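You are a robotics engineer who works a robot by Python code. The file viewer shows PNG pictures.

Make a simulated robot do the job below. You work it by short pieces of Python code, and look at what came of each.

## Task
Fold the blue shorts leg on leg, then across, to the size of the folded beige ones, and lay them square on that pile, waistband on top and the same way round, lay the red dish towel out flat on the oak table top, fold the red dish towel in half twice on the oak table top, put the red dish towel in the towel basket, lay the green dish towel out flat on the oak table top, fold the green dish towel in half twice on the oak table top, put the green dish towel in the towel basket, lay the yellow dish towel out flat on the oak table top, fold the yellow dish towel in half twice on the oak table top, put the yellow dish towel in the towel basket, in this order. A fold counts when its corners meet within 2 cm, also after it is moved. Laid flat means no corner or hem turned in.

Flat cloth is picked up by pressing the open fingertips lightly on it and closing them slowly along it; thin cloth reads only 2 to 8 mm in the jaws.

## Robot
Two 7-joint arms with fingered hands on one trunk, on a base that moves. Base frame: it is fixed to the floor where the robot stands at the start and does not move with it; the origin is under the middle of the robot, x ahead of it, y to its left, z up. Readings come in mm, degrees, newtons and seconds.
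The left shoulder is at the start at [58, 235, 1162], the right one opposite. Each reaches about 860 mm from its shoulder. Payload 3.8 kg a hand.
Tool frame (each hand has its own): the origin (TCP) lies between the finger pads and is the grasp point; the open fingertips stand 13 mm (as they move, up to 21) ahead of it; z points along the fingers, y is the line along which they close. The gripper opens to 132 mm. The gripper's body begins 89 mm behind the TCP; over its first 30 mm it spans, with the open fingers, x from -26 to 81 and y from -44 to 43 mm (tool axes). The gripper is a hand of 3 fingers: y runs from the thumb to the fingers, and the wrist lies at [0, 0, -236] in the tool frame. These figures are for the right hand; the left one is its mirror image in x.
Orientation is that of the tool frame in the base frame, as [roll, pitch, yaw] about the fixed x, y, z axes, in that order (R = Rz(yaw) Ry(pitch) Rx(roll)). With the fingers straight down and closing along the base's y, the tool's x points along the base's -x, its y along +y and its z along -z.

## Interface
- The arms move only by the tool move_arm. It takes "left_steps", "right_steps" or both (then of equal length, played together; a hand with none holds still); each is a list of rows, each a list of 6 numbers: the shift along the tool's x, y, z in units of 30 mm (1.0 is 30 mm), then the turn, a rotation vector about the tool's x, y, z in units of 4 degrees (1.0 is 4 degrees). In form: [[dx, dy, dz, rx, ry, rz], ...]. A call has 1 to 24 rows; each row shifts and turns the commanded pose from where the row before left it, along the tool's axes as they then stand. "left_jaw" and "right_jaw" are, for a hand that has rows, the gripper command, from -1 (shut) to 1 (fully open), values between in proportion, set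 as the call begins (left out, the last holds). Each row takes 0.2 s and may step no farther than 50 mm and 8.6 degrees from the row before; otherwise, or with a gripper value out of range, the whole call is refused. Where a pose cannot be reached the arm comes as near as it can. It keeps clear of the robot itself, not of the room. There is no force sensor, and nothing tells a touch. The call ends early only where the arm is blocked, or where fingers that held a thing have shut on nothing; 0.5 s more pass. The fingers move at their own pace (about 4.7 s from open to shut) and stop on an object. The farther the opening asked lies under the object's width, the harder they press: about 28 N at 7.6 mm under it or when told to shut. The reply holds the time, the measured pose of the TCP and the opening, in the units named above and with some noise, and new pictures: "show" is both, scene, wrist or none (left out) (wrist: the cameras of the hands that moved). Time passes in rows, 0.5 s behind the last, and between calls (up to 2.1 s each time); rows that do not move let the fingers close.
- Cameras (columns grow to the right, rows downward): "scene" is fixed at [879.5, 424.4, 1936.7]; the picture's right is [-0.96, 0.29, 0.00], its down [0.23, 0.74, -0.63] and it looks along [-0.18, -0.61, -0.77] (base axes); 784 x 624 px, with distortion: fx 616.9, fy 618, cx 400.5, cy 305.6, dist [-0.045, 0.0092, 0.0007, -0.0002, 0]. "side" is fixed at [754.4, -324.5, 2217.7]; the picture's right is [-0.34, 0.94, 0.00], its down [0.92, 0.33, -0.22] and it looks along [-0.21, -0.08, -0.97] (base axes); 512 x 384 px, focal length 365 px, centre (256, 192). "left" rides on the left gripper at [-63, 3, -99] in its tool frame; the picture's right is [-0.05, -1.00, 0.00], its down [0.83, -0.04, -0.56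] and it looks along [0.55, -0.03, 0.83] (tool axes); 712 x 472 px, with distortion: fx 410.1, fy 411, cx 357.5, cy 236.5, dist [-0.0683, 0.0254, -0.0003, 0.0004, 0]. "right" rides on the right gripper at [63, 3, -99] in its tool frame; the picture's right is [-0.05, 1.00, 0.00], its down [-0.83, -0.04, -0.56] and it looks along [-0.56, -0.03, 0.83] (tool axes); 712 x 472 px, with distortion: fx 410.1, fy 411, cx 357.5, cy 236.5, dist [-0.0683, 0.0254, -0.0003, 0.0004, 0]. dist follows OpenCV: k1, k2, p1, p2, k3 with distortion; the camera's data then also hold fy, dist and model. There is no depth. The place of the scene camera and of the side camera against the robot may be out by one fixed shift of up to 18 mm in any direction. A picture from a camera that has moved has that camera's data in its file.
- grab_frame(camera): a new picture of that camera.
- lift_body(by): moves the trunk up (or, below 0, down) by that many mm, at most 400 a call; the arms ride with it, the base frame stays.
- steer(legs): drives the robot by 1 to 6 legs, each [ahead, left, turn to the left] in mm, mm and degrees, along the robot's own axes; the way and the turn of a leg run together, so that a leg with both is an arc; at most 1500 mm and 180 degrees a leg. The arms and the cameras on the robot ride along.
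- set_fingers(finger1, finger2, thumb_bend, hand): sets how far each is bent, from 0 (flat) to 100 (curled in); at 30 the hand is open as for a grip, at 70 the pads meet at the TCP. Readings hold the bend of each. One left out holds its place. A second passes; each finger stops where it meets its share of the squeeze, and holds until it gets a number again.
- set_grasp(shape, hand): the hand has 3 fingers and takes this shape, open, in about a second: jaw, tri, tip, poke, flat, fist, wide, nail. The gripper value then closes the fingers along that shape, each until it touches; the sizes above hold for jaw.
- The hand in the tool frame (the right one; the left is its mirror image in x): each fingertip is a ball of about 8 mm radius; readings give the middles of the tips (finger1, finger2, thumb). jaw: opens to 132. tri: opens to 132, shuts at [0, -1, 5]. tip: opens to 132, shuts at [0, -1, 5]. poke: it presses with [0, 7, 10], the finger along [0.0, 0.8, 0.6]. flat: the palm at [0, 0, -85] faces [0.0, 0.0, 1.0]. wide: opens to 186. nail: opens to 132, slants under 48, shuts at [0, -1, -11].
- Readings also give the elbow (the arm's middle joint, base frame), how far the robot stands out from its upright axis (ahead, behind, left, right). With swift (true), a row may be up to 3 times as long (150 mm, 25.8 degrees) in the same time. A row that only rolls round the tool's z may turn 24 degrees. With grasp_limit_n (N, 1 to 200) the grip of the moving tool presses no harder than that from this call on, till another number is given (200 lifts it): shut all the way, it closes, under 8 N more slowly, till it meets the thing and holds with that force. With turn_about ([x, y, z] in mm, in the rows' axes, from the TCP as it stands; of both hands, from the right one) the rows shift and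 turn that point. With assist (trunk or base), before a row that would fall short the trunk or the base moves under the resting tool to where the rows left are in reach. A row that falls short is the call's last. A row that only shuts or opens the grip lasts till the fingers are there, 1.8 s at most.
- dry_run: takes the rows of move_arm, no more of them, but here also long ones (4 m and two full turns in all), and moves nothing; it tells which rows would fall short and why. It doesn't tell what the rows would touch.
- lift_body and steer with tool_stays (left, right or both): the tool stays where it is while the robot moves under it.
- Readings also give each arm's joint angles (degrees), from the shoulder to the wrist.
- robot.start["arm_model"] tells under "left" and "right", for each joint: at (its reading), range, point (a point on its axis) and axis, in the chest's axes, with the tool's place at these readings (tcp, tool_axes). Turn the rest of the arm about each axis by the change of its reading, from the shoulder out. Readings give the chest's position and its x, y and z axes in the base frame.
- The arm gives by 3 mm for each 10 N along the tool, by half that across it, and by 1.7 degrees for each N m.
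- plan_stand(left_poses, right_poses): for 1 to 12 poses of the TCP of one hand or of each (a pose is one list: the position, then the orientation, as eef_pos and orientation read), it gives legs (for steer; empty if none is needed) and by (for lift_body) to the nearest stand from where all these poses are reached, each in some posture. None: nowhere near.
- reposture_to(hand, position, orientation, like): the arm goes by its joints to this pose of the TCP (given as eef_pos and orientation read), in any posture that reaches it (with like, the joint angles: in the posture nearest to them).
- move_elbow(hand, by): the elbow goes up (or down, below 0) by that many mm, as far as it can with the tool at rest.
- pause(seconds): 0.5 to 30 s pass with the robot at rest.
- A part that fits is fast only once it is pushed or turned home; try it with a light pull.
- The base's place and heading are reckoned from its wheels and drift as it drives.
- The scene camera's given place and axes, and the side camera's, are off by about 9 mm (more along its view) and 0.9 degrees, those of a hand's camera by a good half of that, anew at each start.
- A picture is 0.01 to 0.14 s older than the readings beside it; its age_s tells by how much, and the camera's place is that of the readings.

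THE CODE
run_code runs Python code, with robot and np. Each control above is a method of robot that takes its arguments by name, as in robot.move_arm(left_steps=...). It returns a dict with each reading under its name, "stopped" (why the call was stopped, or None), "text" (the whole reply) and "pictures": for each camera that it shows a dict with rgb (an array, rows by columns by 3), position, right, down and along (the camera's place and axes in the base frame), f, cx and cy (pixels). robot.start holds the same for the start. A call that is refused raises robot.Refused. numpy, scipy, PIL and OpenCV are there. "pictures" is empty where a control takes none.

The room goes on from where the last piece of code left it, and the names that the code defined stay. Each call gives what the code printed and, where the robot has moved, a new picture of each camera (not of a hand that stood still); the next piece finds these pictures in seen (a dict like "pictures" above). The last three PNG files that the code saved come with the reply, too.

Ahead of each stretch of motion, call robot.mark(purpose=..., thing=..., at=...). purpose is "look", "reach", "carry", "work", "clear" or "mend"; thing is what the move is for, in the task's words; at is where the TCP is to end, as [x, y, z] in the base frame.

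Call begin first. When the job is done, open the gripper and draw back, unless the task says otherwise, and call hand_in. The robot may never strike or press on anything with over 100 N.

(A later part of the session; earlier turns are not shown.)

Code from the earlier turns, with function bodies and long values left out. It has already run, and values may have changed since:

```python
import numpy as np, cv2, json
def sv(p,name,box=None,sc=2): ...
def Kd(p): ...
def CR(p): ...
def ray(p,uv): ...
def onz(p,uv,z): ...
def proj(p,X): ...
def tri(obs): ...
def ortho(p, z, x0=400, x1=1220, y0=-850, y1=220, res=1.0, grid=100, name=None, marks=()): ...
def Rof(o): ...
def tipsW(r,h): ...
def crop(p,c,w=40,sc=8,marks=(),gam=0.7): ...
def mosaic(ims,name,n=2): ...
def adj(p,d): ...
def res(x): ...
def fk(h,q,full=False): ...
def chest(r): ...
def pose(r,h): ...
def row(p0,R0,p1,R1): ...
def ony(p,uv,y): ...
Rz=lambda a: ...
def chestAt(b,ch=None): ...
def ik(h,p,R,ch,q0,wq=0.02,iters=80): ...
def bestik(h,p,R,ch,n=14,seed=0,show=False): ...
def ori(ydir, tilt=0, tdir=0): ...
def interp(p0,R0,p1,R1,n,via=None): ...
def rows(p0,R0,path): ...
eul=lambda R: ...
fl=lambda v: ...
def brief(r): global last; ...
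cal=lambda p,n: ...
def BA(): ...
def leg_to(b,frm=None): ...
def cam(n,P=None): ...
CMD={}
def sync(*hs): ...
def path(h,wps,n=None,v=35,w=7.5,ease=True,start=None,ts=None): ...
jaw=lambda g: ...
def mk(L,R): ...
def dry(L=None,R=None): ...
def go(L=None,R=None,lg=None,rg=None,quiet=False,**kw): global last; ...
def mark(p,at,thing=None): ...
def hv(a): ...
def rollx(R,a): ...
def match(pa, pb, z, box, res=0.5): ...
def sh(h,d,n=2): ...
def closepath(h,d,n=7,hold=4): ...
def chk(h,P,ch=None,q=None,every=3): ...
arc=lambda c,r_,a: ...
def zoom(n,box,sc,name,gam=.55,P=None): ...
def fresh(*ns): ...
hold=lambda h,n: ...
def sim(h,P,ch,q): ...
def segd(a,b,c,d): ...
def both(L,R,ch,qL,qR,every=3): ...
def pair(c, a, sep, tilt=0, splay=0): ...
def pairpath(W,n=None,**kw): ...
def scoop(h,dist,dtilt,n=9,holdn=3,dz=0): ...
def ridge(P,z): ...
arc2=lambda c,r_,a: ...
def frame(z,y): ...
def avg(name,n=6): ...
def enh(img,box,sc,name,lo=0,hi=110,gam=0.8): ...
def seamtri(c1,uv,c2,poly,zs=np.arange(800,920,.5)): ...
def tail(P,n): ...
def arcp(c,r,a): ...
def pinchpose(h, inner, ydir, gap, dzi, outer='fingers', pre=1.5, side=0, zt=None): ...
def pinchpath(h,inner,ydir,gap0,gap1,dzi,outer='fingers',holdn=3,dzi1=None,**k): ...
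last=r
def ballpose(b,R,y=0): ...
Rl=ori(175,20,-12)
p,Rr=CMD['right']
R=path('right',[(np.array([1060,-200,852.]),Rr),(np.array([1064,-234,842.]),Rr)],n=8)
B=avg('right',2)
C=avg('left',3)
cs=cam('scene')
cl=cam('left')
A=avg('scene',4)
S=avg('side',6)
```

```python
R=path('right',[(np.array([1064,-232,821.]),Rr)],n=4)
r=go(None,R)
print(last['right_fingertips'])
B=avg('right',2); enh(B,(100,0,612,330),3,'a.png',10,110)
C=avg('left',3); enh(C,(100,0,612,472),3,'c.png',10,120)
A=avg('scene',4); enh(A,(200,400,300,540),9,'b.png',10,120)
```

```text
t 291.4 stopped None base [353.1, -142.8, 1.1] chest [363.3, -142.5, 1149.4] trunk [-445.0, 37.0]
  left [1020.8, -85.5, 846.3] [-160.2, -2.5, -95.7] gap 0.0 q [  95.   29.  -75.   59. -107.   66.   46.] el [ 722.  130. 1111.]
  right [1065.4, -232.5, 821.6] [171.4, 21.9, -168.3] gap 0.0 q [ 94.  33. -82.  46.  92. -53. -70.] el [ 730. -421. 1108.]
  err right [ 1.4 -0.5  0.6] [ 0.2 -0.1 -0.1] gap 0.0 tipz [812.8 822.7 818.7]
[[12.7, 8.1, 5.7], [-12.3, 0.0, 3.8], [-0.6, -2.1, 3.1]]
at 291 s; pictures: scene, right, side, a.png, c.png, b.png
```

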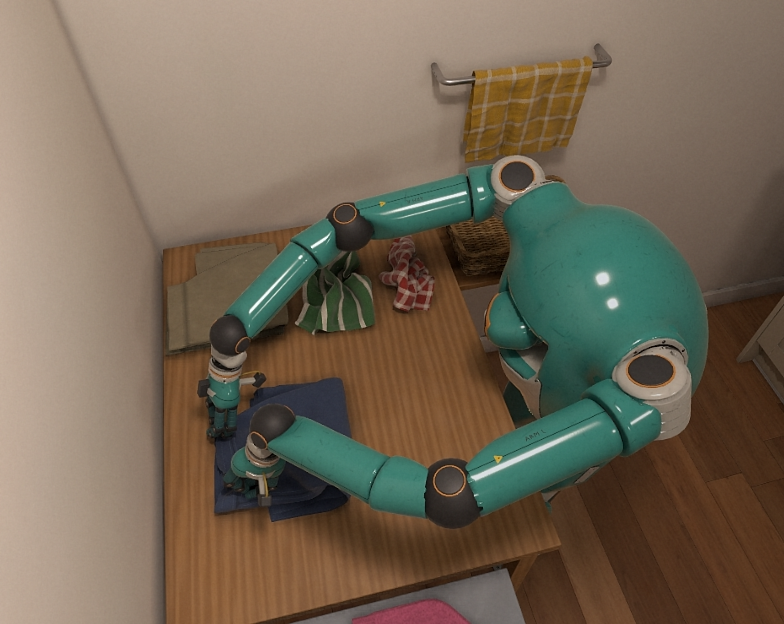

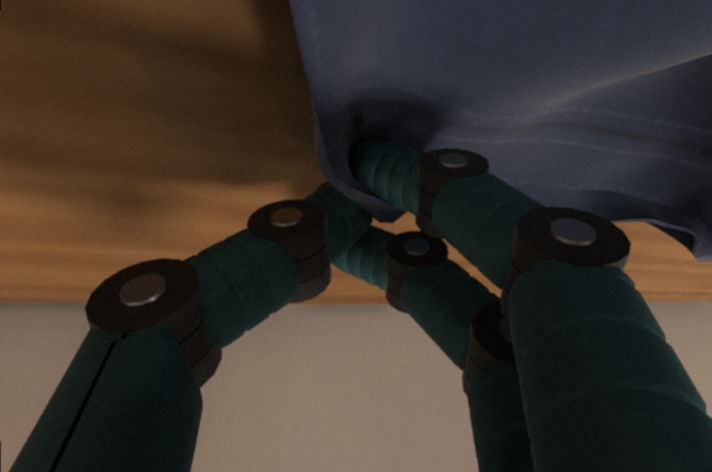

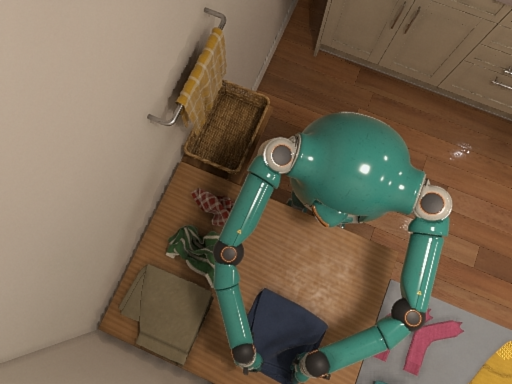

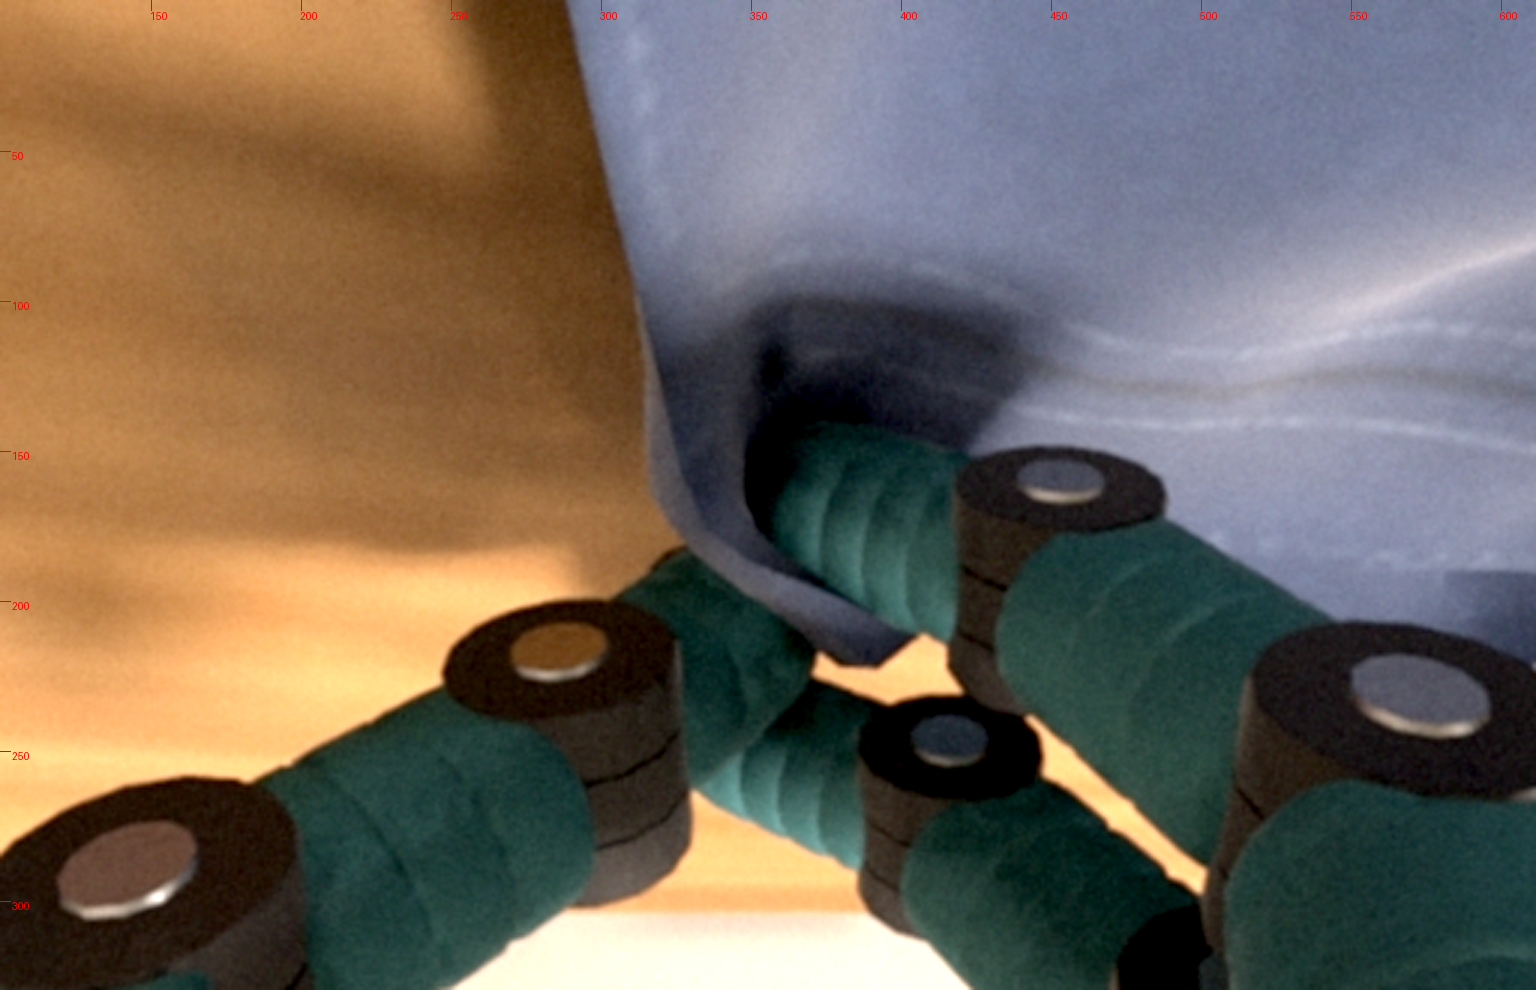

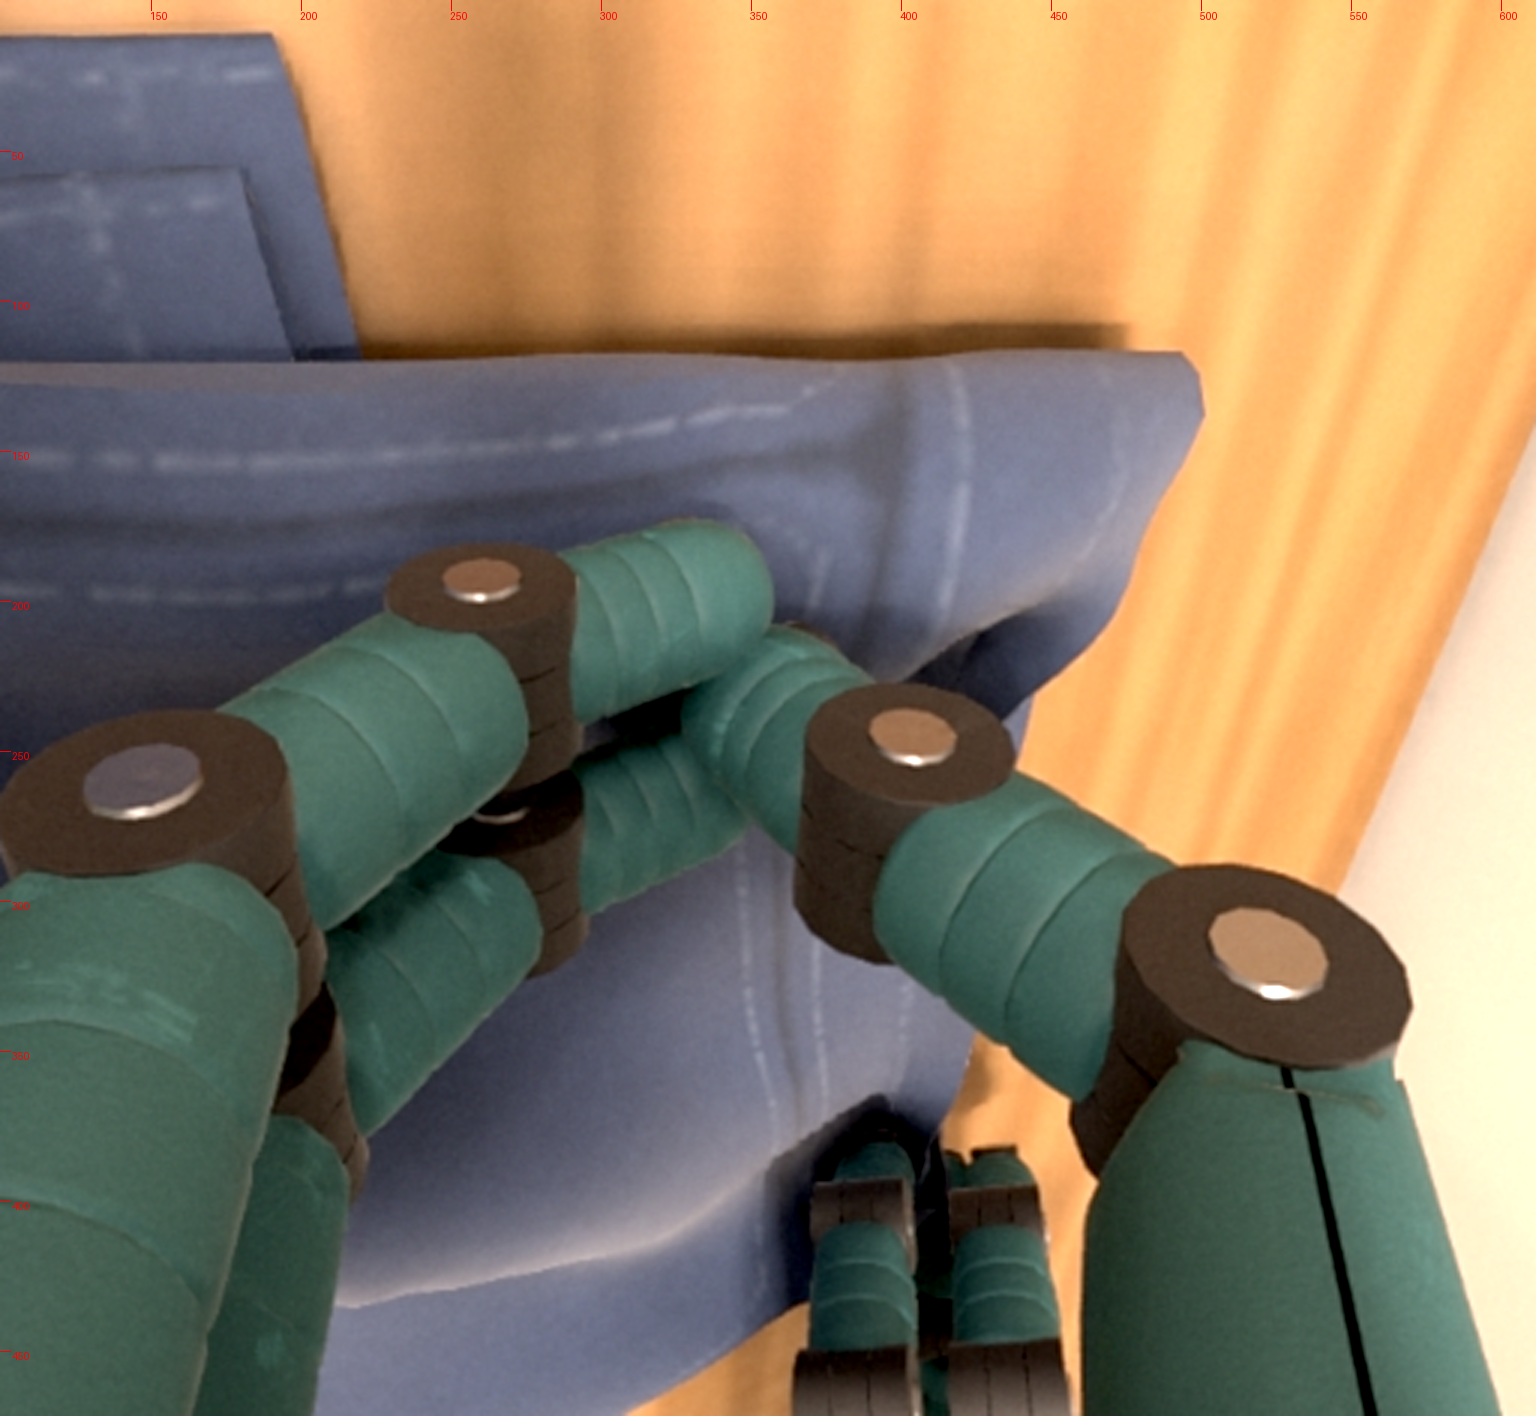

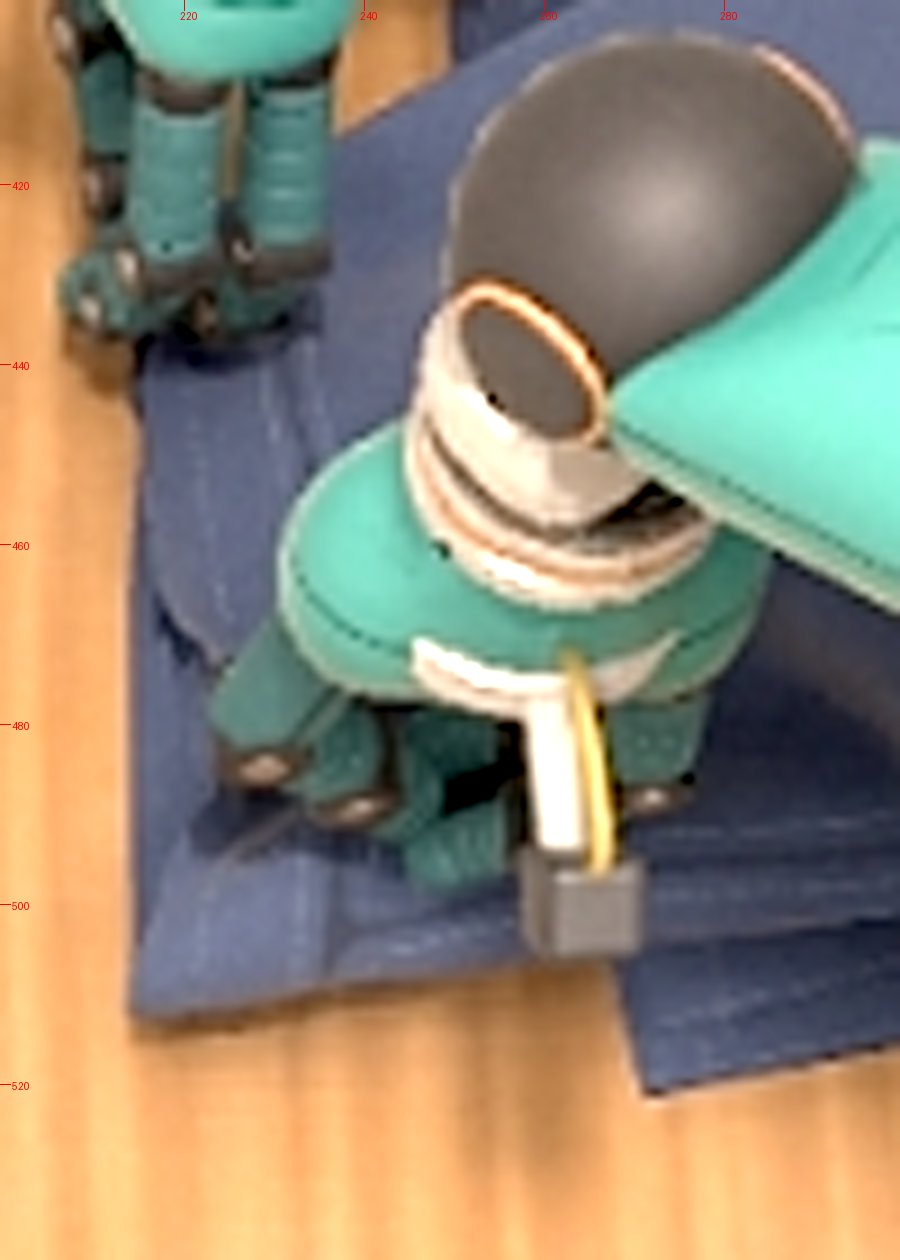

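```python
mark('clear',[860,-260,925])
R=hold('right',3)+path('right',[(np.array([1067,-250,824.]),Rr),(np.array([1068,-268,832.]),Rr),(np.array([1010,-280,890.]),ori(125,12,15)),(np.array([900,-290,925.]),ori(150,0,0))],n=12)
L=path('left',[(np.array([1015,-78,875.]),Rl),(np.array([880,40,930.]),ori(160,0,0))],n=15)
r=go(L,R,rg=62,lg=62)
B=avg('right',3); enh(B,(150,200,450,472),4.5,'a.png',10,110)
A=avg('scene',3); enh(A,(200,370,380,540),8,'b.png',10,120)
S=avg('side',6); enh(S,(230,280,340,384),11,'c.png',30,130)
```

```text
t 294.9 stopped None base [353.1, -142.8, 1.1] chest [362.9, -142.8, 1150.3] trunk [-445.0, 37.0]
  left [880.3, 39.5, 929.9] [-180.0, -0.2, -109.8] gap 62.0 q [ 96.  56. -72.  90. -87.  88.  34.] el [ 680.  262. 1173.]
  right [900.6, -291.2, 925.2] [-179.8, 0.2, -120.0] gap 62.0 q [104.  54. -84.  86.  98. -81. -96.] el [ 704. -514. 1202.]
  err left [ 0.3 -0.5 -0.1] [-0.2  0.1  0.2] gap 62.0 tipz [924.9 925.2 925.6]
  err right [ 0.6 -1.2  0.2] [ 0.1 -0.3 -0. ] gap 62.0 tipz [920.1 919.  922.2]
at 295 s; pictures: scene, right, left, side, a.png, b.png, c.png
```

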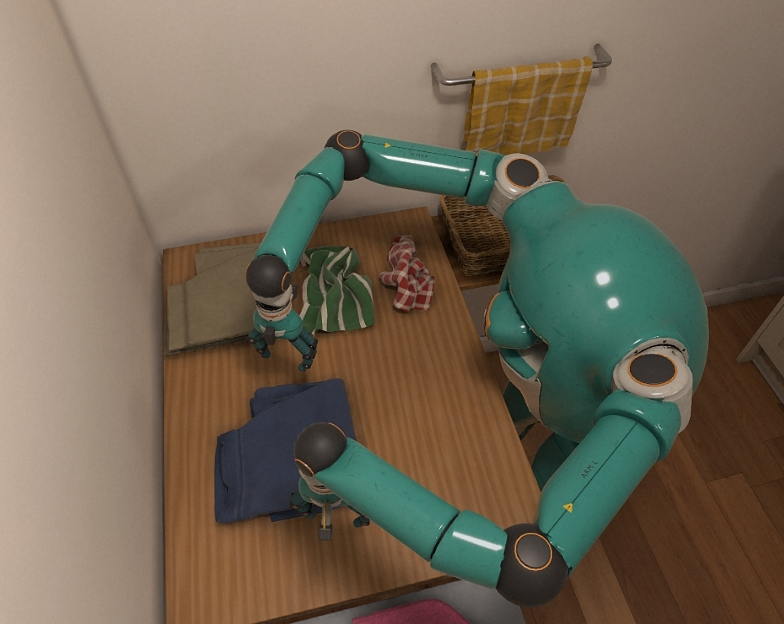

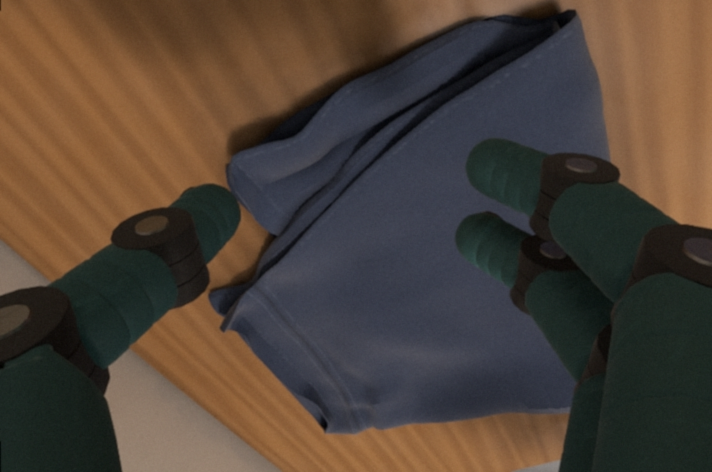

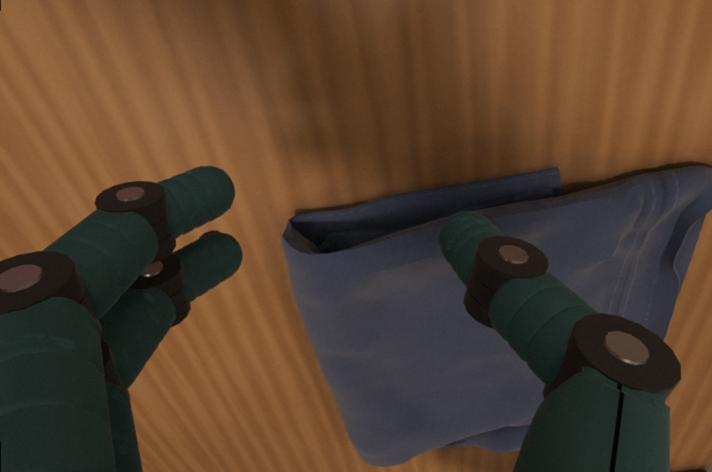

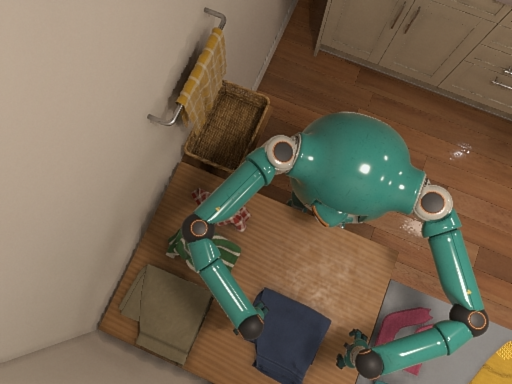

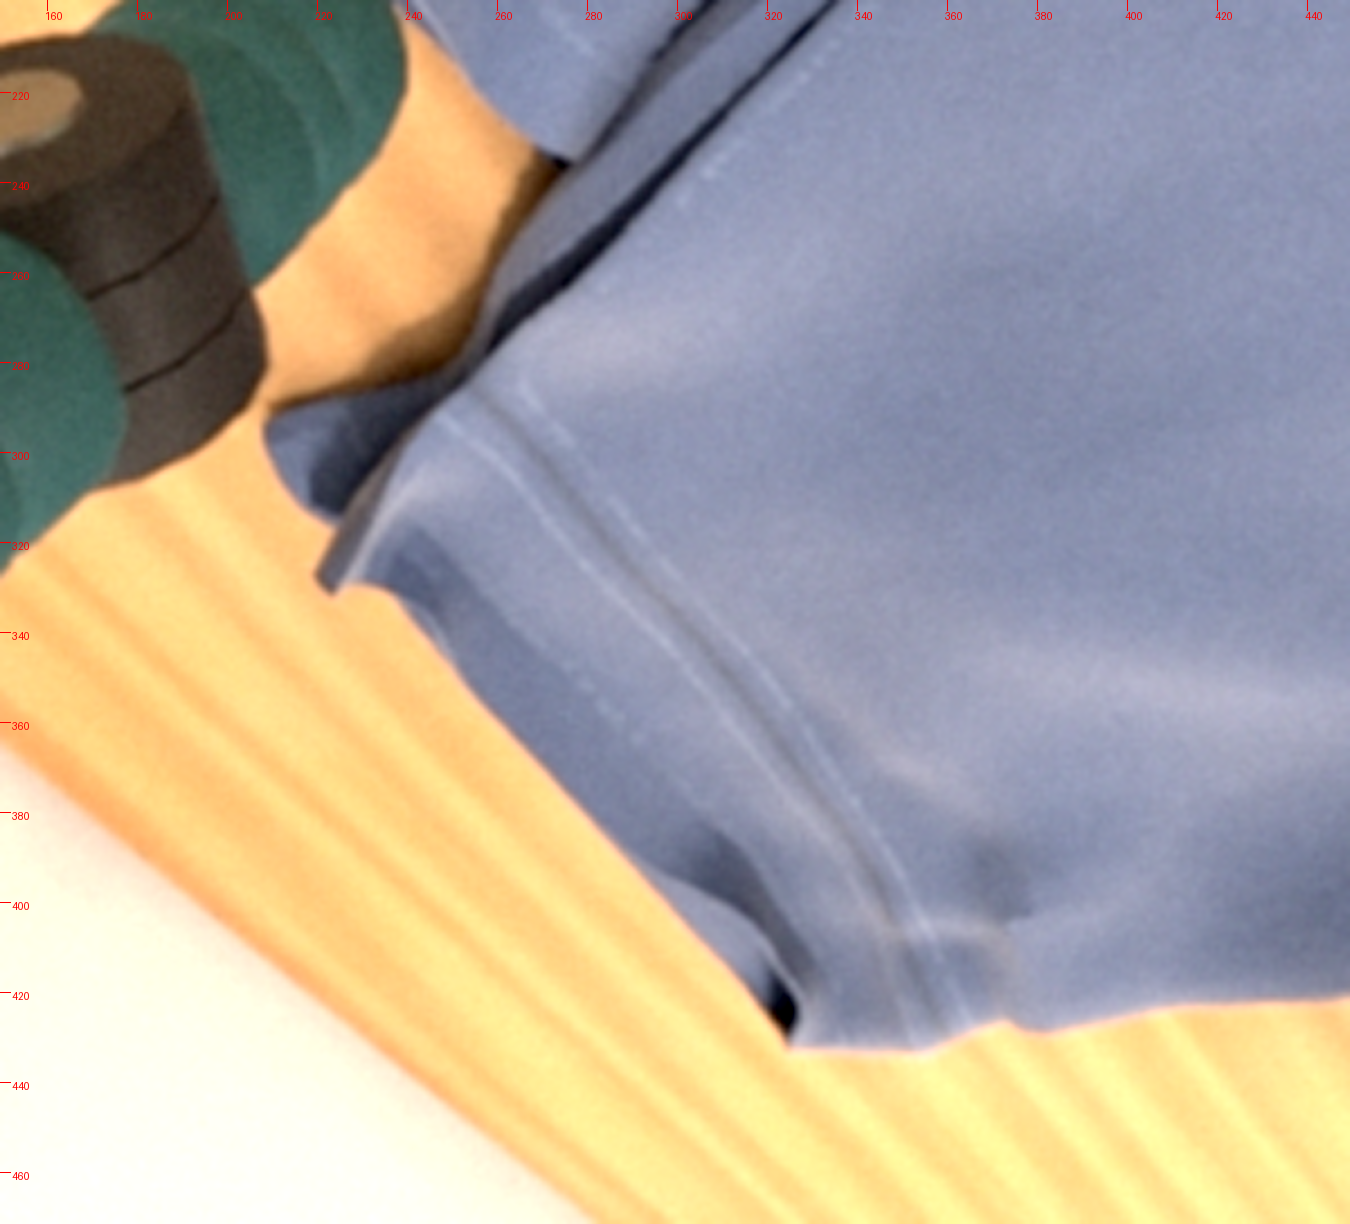

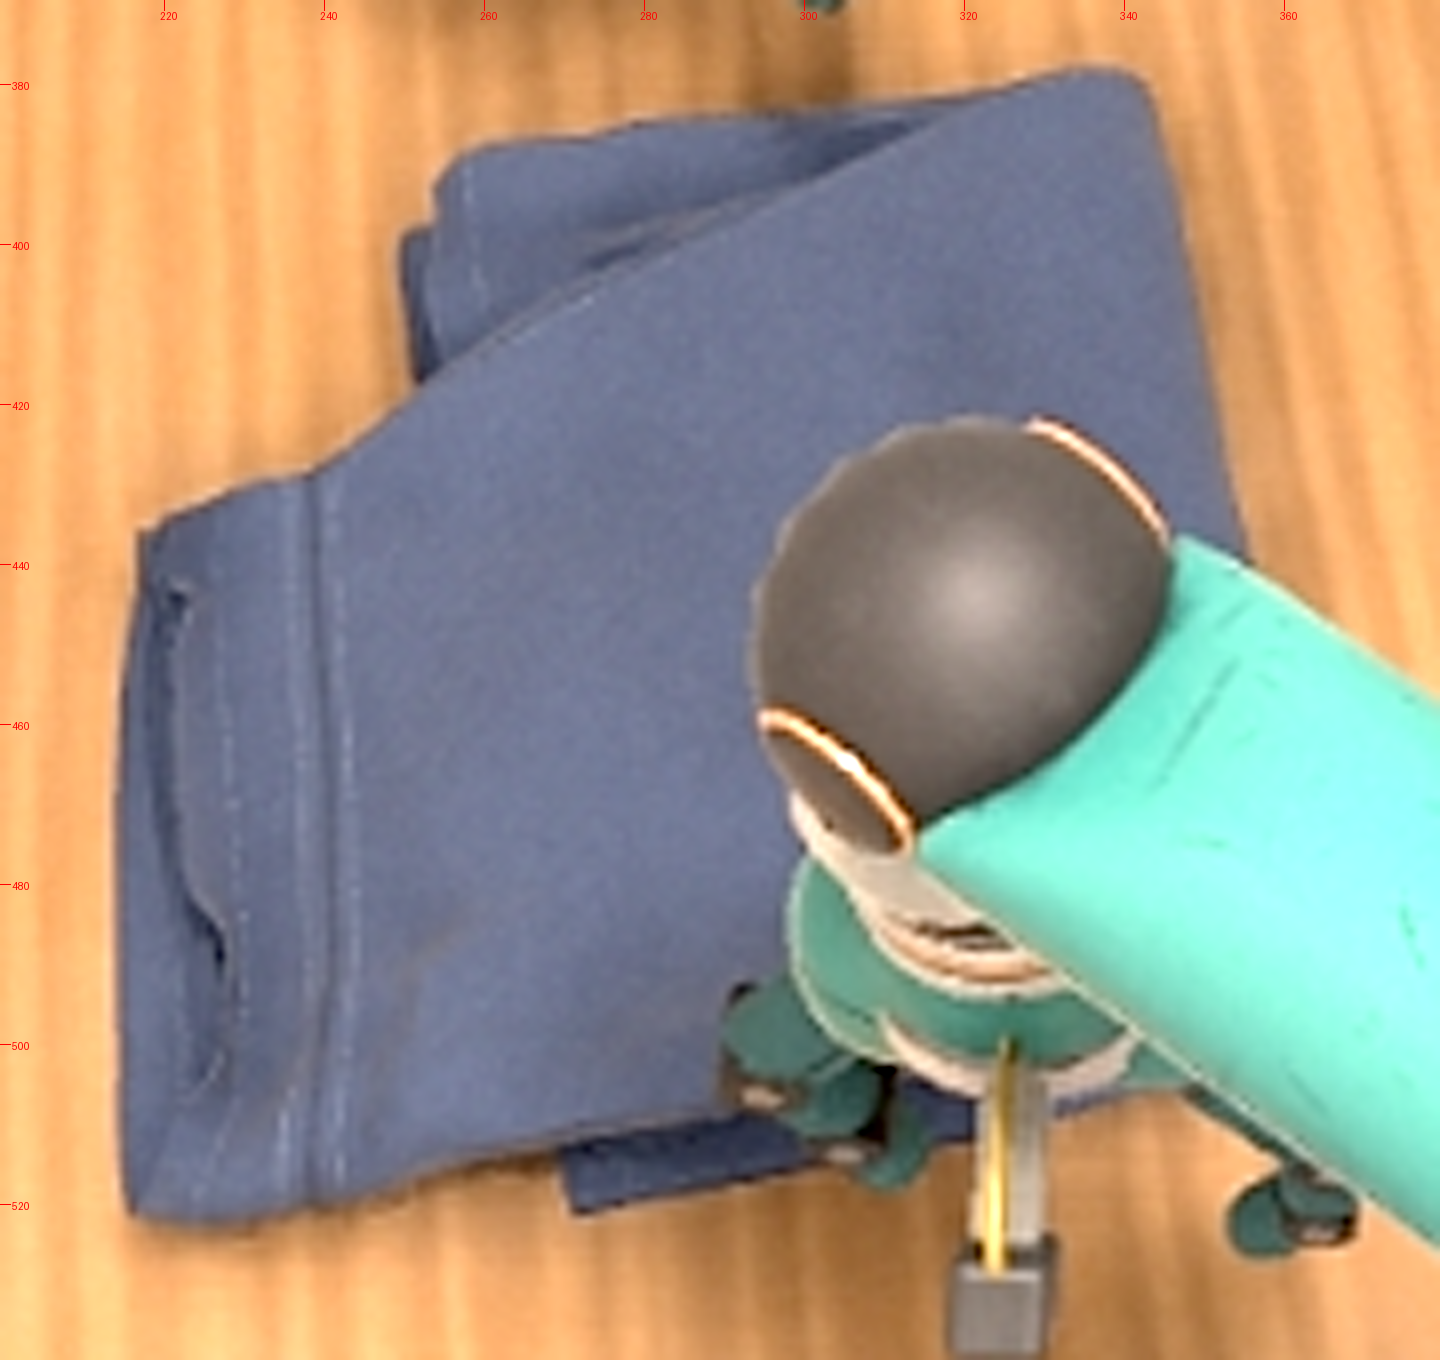

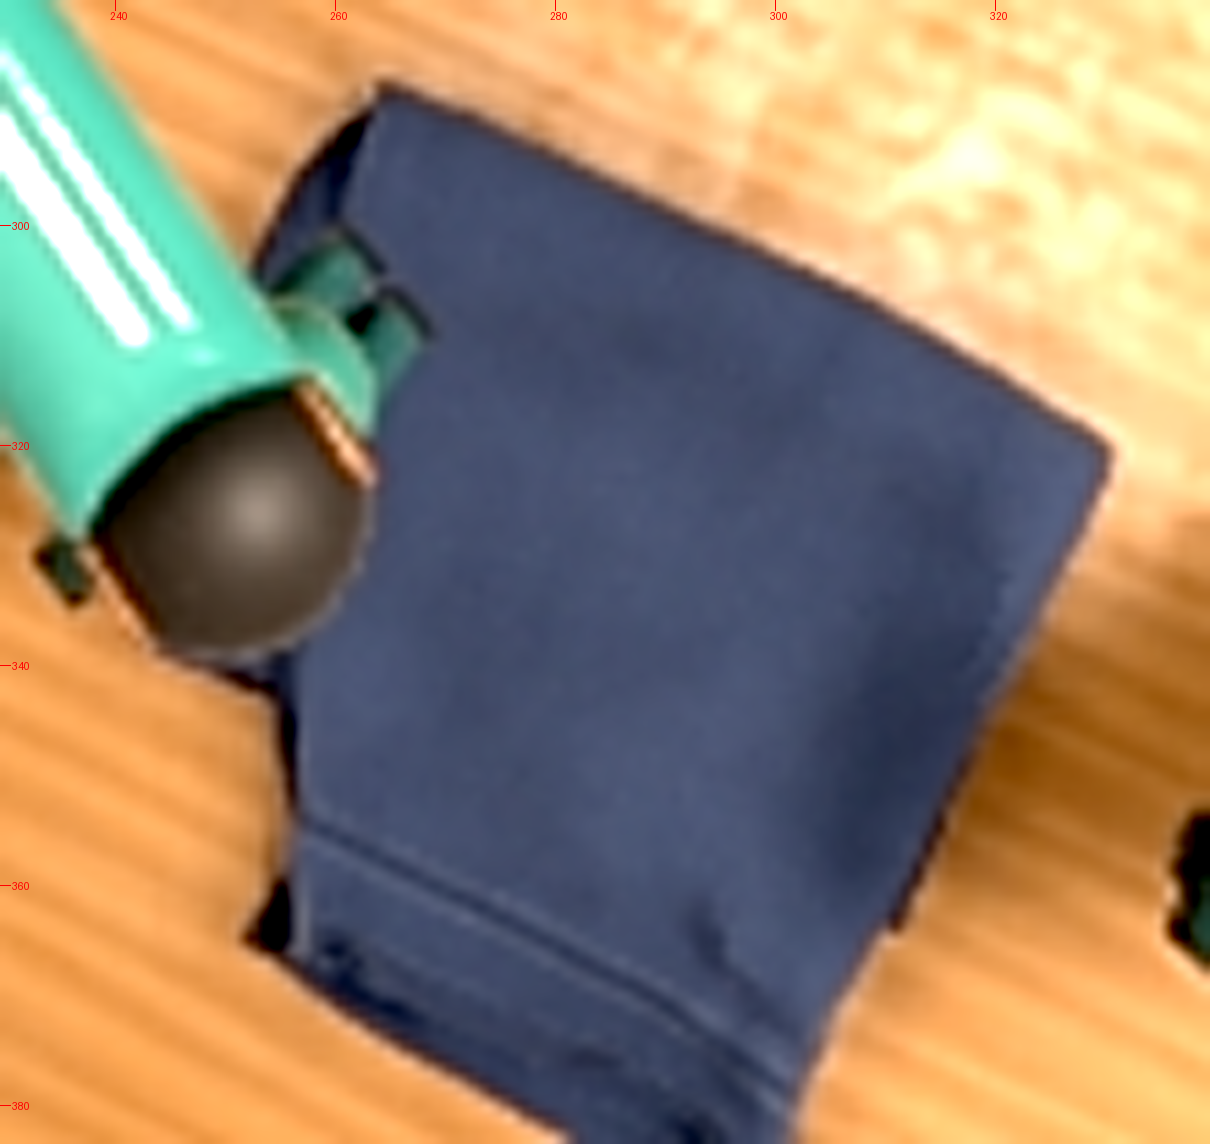

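```python
cs=cam('scene'); cr=cam('right'); sd=cam('side'); cl=cam('left')
print('F',tri([(cr,(209,295)),(cs,(217,436))]))
print('N',tri([(cr,(220,329)),(cs,(219.5,435))]),tri([(cr,(220,329)),(sd,(257,367))]))
print('fold outer',tri([(cr,(576,11)),(cs,(343,382))]), np.round(onz(sd,(264.5,287.3),815)))
print('fold centre',np.round(onz(cl,(283,236),815)),np.round(onz(sd,(330.7,320.5),815)))
for uv in [(290,270),(310,340),(335,410),(355,455)]: print(np.round(onz(cl,uv,815)))
for uv in [(585,45),(598,95),(608,150)]: print('r',np.round(onz(cr,uv,815)))
print('top edge',tri([(cl,(315,253)),(sd,(328.5,326))]))
enh(avg('right',3),(430,0,660,200),6,'a.png',5,110)
enh(avg('left',3),(260,150,480,330),6,'b.png',5,110)
```

```text
F (array([1065.4, -227.6,  799.3]), [2.738190095592668, 2.73819009559236])
N (array([1056.7, -213.6,  825.4]), [3.217575295973592, 3.2175752959731705]) (array([1061.1, -208.6,  821.8]), [4.544973344367559, 4.54497334436746])
fold outer (array([ 791.8, -272.8,  809.3]), [0.1067103457798434, 0.10671034577975276]) [ 794. -272.  815.]
fold centre [820. -19. 815.] [822.  -7. 815.]
[814. -46. 815.]
[ 803. -113.  815.]
[ 792. -205.  815.]
[ 787. -285.  815.]
r [ 794. -258.  815.]
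r [ 795. -232.  815.]
r [ 798. -200.  815.]
top edge (array([842.8, -16.2, 845.9]), [2.213867396844335, 2.2138673968442046])
at 295 s; pictures: a.png, b.png
```

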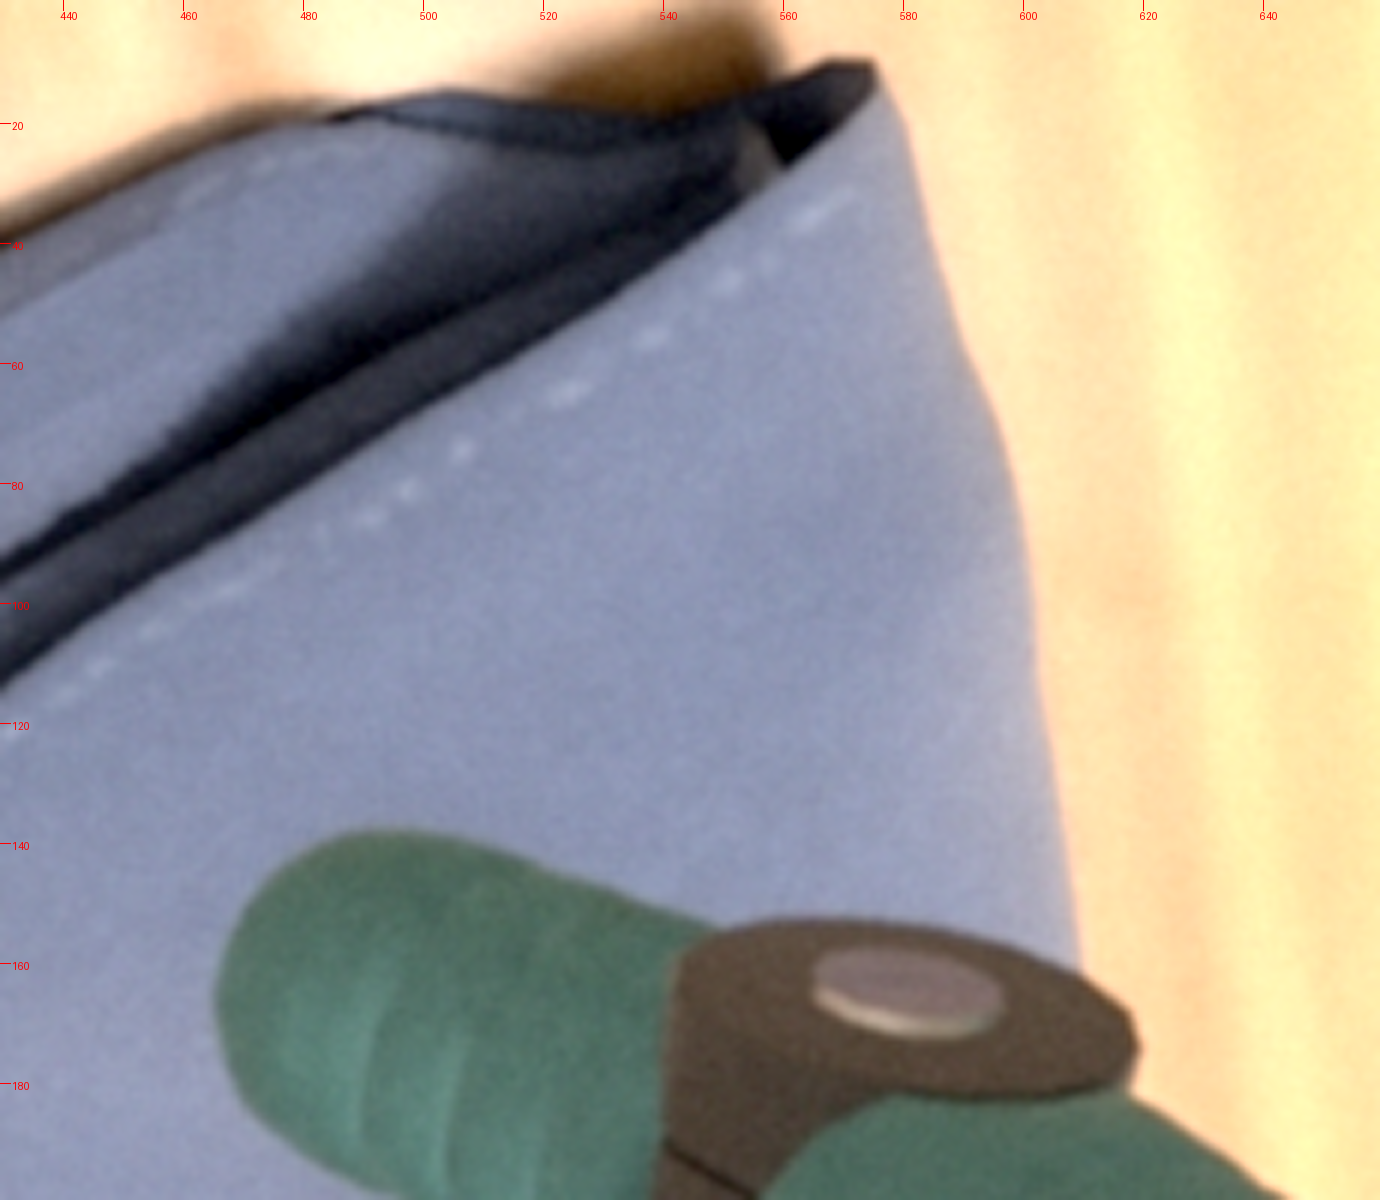

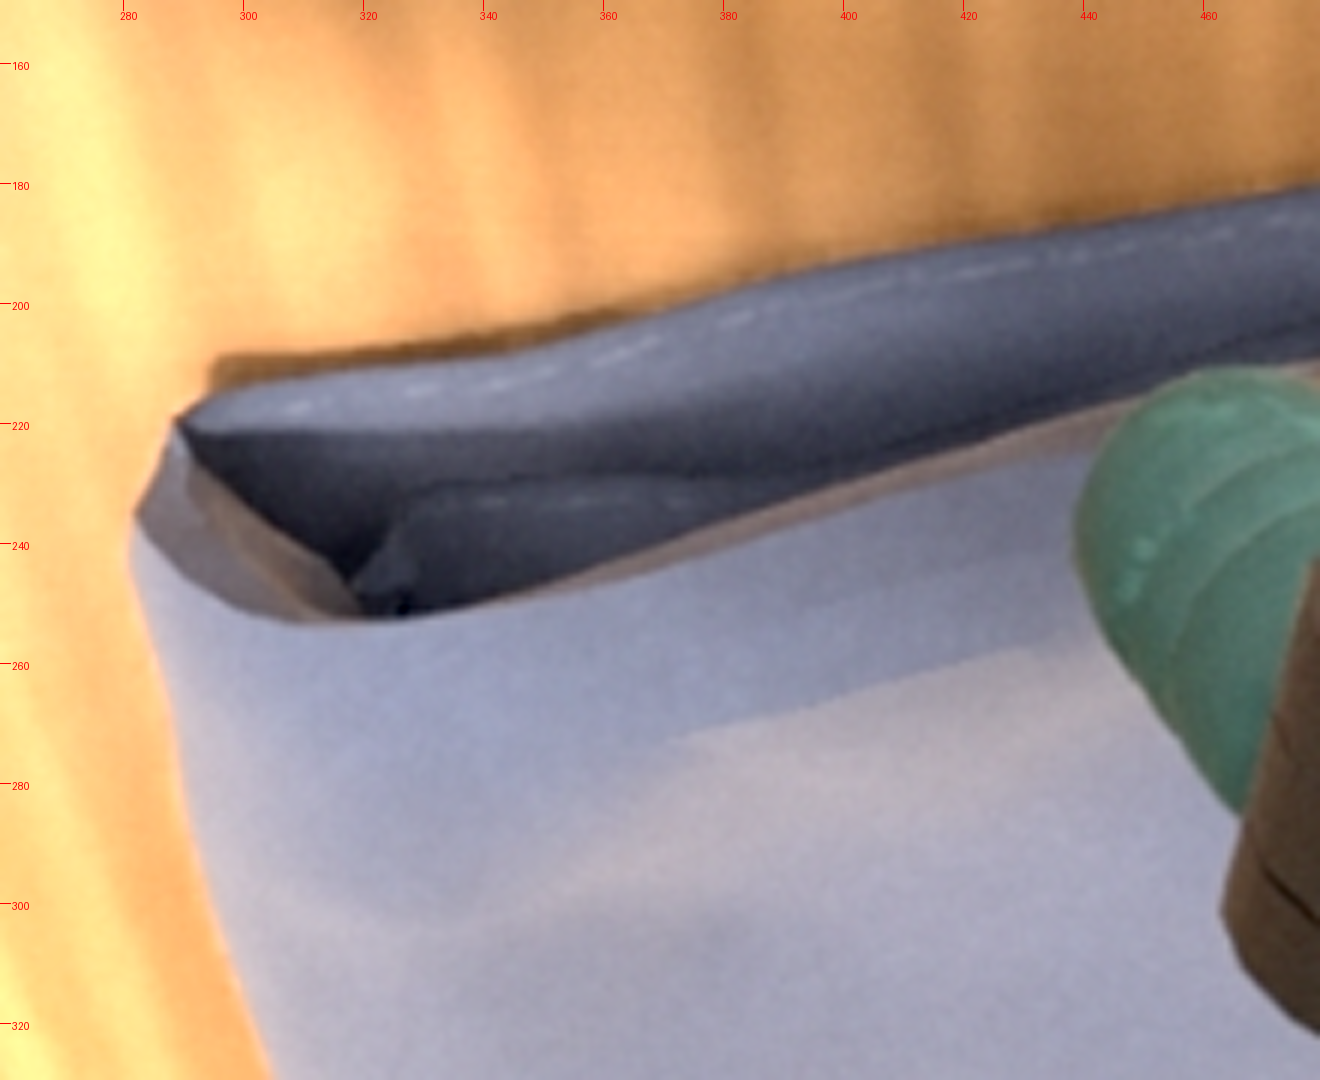

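```python
am=robot.start['arm_model']['right']; print(am['range']); print(np.round(am['point']))
ch=chest(last); qR=np.array(last['right_joint angles']); qL=np.array(last['left_joint angles'])
for b in [(350,-285,-15),(350,-250,-15),(350,-285,-10)]:
    c2=chestAt(b); print(b)
    for h,q0,ys in (('left',qL,-495),('right',qR,-677)):
        q=q0.copy()
        for x,z,t in [(900,1100,35),(1020,1080,45),(1115,1055,52),(1060,965,45),(980,890,36),(920,850,30)]:
            q,e,el=ik(h,np.array([x,ys,z],float),ori(177,t,-3 if h=='right' else -12),c2,q)
            print('  ',h,x,z,t,q.round(),round(e,1),el.round())
cs=cam('scene'); sd=cam('side')
fresh('scene','side')
enh(avg('scene',2),(410,40,640,170),6,'a.png',10,200); enh(avg('side',2),(130,0,250,150),8,'b.png',10,200)
```

```text
[[-66.0, 170.0], [-23.0, 147.0], [-147.0, 147.0], [2.0, 144.0], [-164.0, 164.0], [-115.0, 115.0], [-172.0, 172.0]]
[[  20. -174.    0.]
 [  25. -231.   38.]
 [  46. -179.  117.]
 [ 101.  -83.  316.]
 [ 126. -148.  387.]
 [ 163. -320.  488.]
 [ 178. -320.  435.]]
(350, -285, -15)
   left 900 1100 35 [ 121.   29.  -73.   80. -109.   90.   89.] 0.1 [ 759. -170. 1258.]
   left 1020 1080 45 [ 117.   27.  -78.   64. -120.   75.   80.] 0.2 [ 765. -176. 1228.]
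   left 1115 1055 52 [ 113.   18.  -79.   38. -125.   58.   68.] 0.2 [ 753. -217. 1192.]
   left 1060 965 45 [ 107.   21.  -82.   53. -127.   63.   79.] 0.1 [ 766. -193. 1161.]
   left 980 890 36 [ 102.   21.  -82.   66. -126.   70.   88.] 0.0 [ 769. -181. 1133.]
   left 920 850 30 [  99.   20.  -83.   73. -124.   73.   93.] 0.1 [ 767. -180. 1115.]
   right 900 1100 35 [ 111.   75.  -77.   95.   86.  -67. -143.] 0.1 [ 496. -796. 1256.]
   right 1020 1080 45 [ 108.   59.  -78.   72.   79.  -53. -148.] 0.1 [ 567. -752. 1225.]
   right 1115 1055 52 [ 105.   40.  -76.   40.   82.  -41. -165.] 0.2 [ 630. -675. 1186.]
   right 1060 965 45 [  98.   49.  -80.   59.   75.  -42. -151.] 0.1 [ 601. -723. 1162.]
   right 980 890 36 [  93.   57.  -83.   76.   71.  -46. -141.] 0.1 [ 566. -762. 1151.]
   right 920 850 30 [  90.   62.  -85.   87.   70.  -48. -137.] 0.0 [ 541. -784. 1147.]
(350, -250, -15)
   left 900 1100 35 [ 123.   22.  -74.   71. -109.   88.   87.] 0.2 [ 745. -171. 1257.]
   left 1020 1080 45 [ 118.   19.  -78.   53. -119.   73.   77.] 0.1 [ 748. -182. 1226.]
   left 1115 1055 52 [ 116.    3.  -78.   11. -119.   51.   56.] 4.5 [ 706. -253. 1182.]
   left 1060 965 45 [ 112.   -6.  -76.    2. -117.   54.   54.] 12.3 [ 678. -281. 1148.]
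   left 980 890 36 [ 108.  -12.  -75.    2. -116.   62.   56.] 31.3 [ 656. -296. 1124.]
   left 920 850 30 [ 106.  -16.  -74.    2. -115.   68.   58.] 42.9 [ 638. -306. 1110.]
   right 900 1100 35 [ 110.   77.  -77.   91.   89.  -66. -149.] 0.0 [ 485. -768. 1253.]
   right 1020 1080 45 [ 106.   61.  -77.   68.   83.  -52. -155.] 0.1 [ 560. -724. 1221.]
   right 1115 1055 52 [ 105.   41.  -79.   35.   90.  -39. -172.] 3.6 [ 628. -643. 1187.]
   right 1060 965 45 [  99.   50.  -83.   55.   84.  -39. -159.] 0.1 [ 597. -693. 1167.]
   right 980 890 36 [  95.   59.  -87.   73.   78.  -41. -148.] 0.1 [ 560. -733. 1160.]
   right 920 850 30 [  92.   64.  -89.   83.   76.  -43. -143.] 0.1 [ 534. -754. 1159.]
(350, -285, -10)
   left 900 1100 35 [ 123.   22.  -73.   74. -109.   87.   86.] 0.1 [ 737. -171. 1258.]
   left 1020 1080 45 [ 118.   18.  -78.   55. -119.   72.   75.] 0.1 [ 739. -186. 1226.]
   left 1115 1055 52 [ 116.    1.  -76.   11. -118.   50.   53.] 2.8 [ 698. -267. 1183.]
   left 1060 965 45 [ 112.   -8.  -75.    2. -116.   53.   50.] 15.2 [ 671. -296. 1149.]
   left 980 890 36 [ 109.  -14.  -74.    2. -115.   62.   53.] 35.7 [ 651. -312. 1125.]
   left 920 850 30 [ 107.  -18.  -73.    2. -115.   68.   55.] 48.4 [ 634. -322. 1111.]
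   right 900 1100 35 [ 111.   83.  -78.  100.   87.  -67. -141.] 0.1 [ 500. -804. 1259.]
   right 1020 1080 45 [ 107.   68.  -79.   79.   78.  -53. -145.] 0.0 [ 571. -766. 1231.]
   right 1115 1055 52 [ 104.   51.  -79.   52.   78.  -41. -155.] 0.1 [ 632. -705. 1194.]
   right 1060 965 45 [  97.   58.  -82.   68.   73.  -42. -144.] 0.1 [ 606. -742. 1172.]
   right 980 890 36 [  92.   65.  -85.   83.   70.  -44. -136.] 0.1 [ 573. -774. 1162.]
   right 920 850 30 [  89.   70.  -87.   92.   69.  -46. -132.] 0.0 [ 550. -793. 1160.]
at 295 s; pictures: a.png, b.png
```

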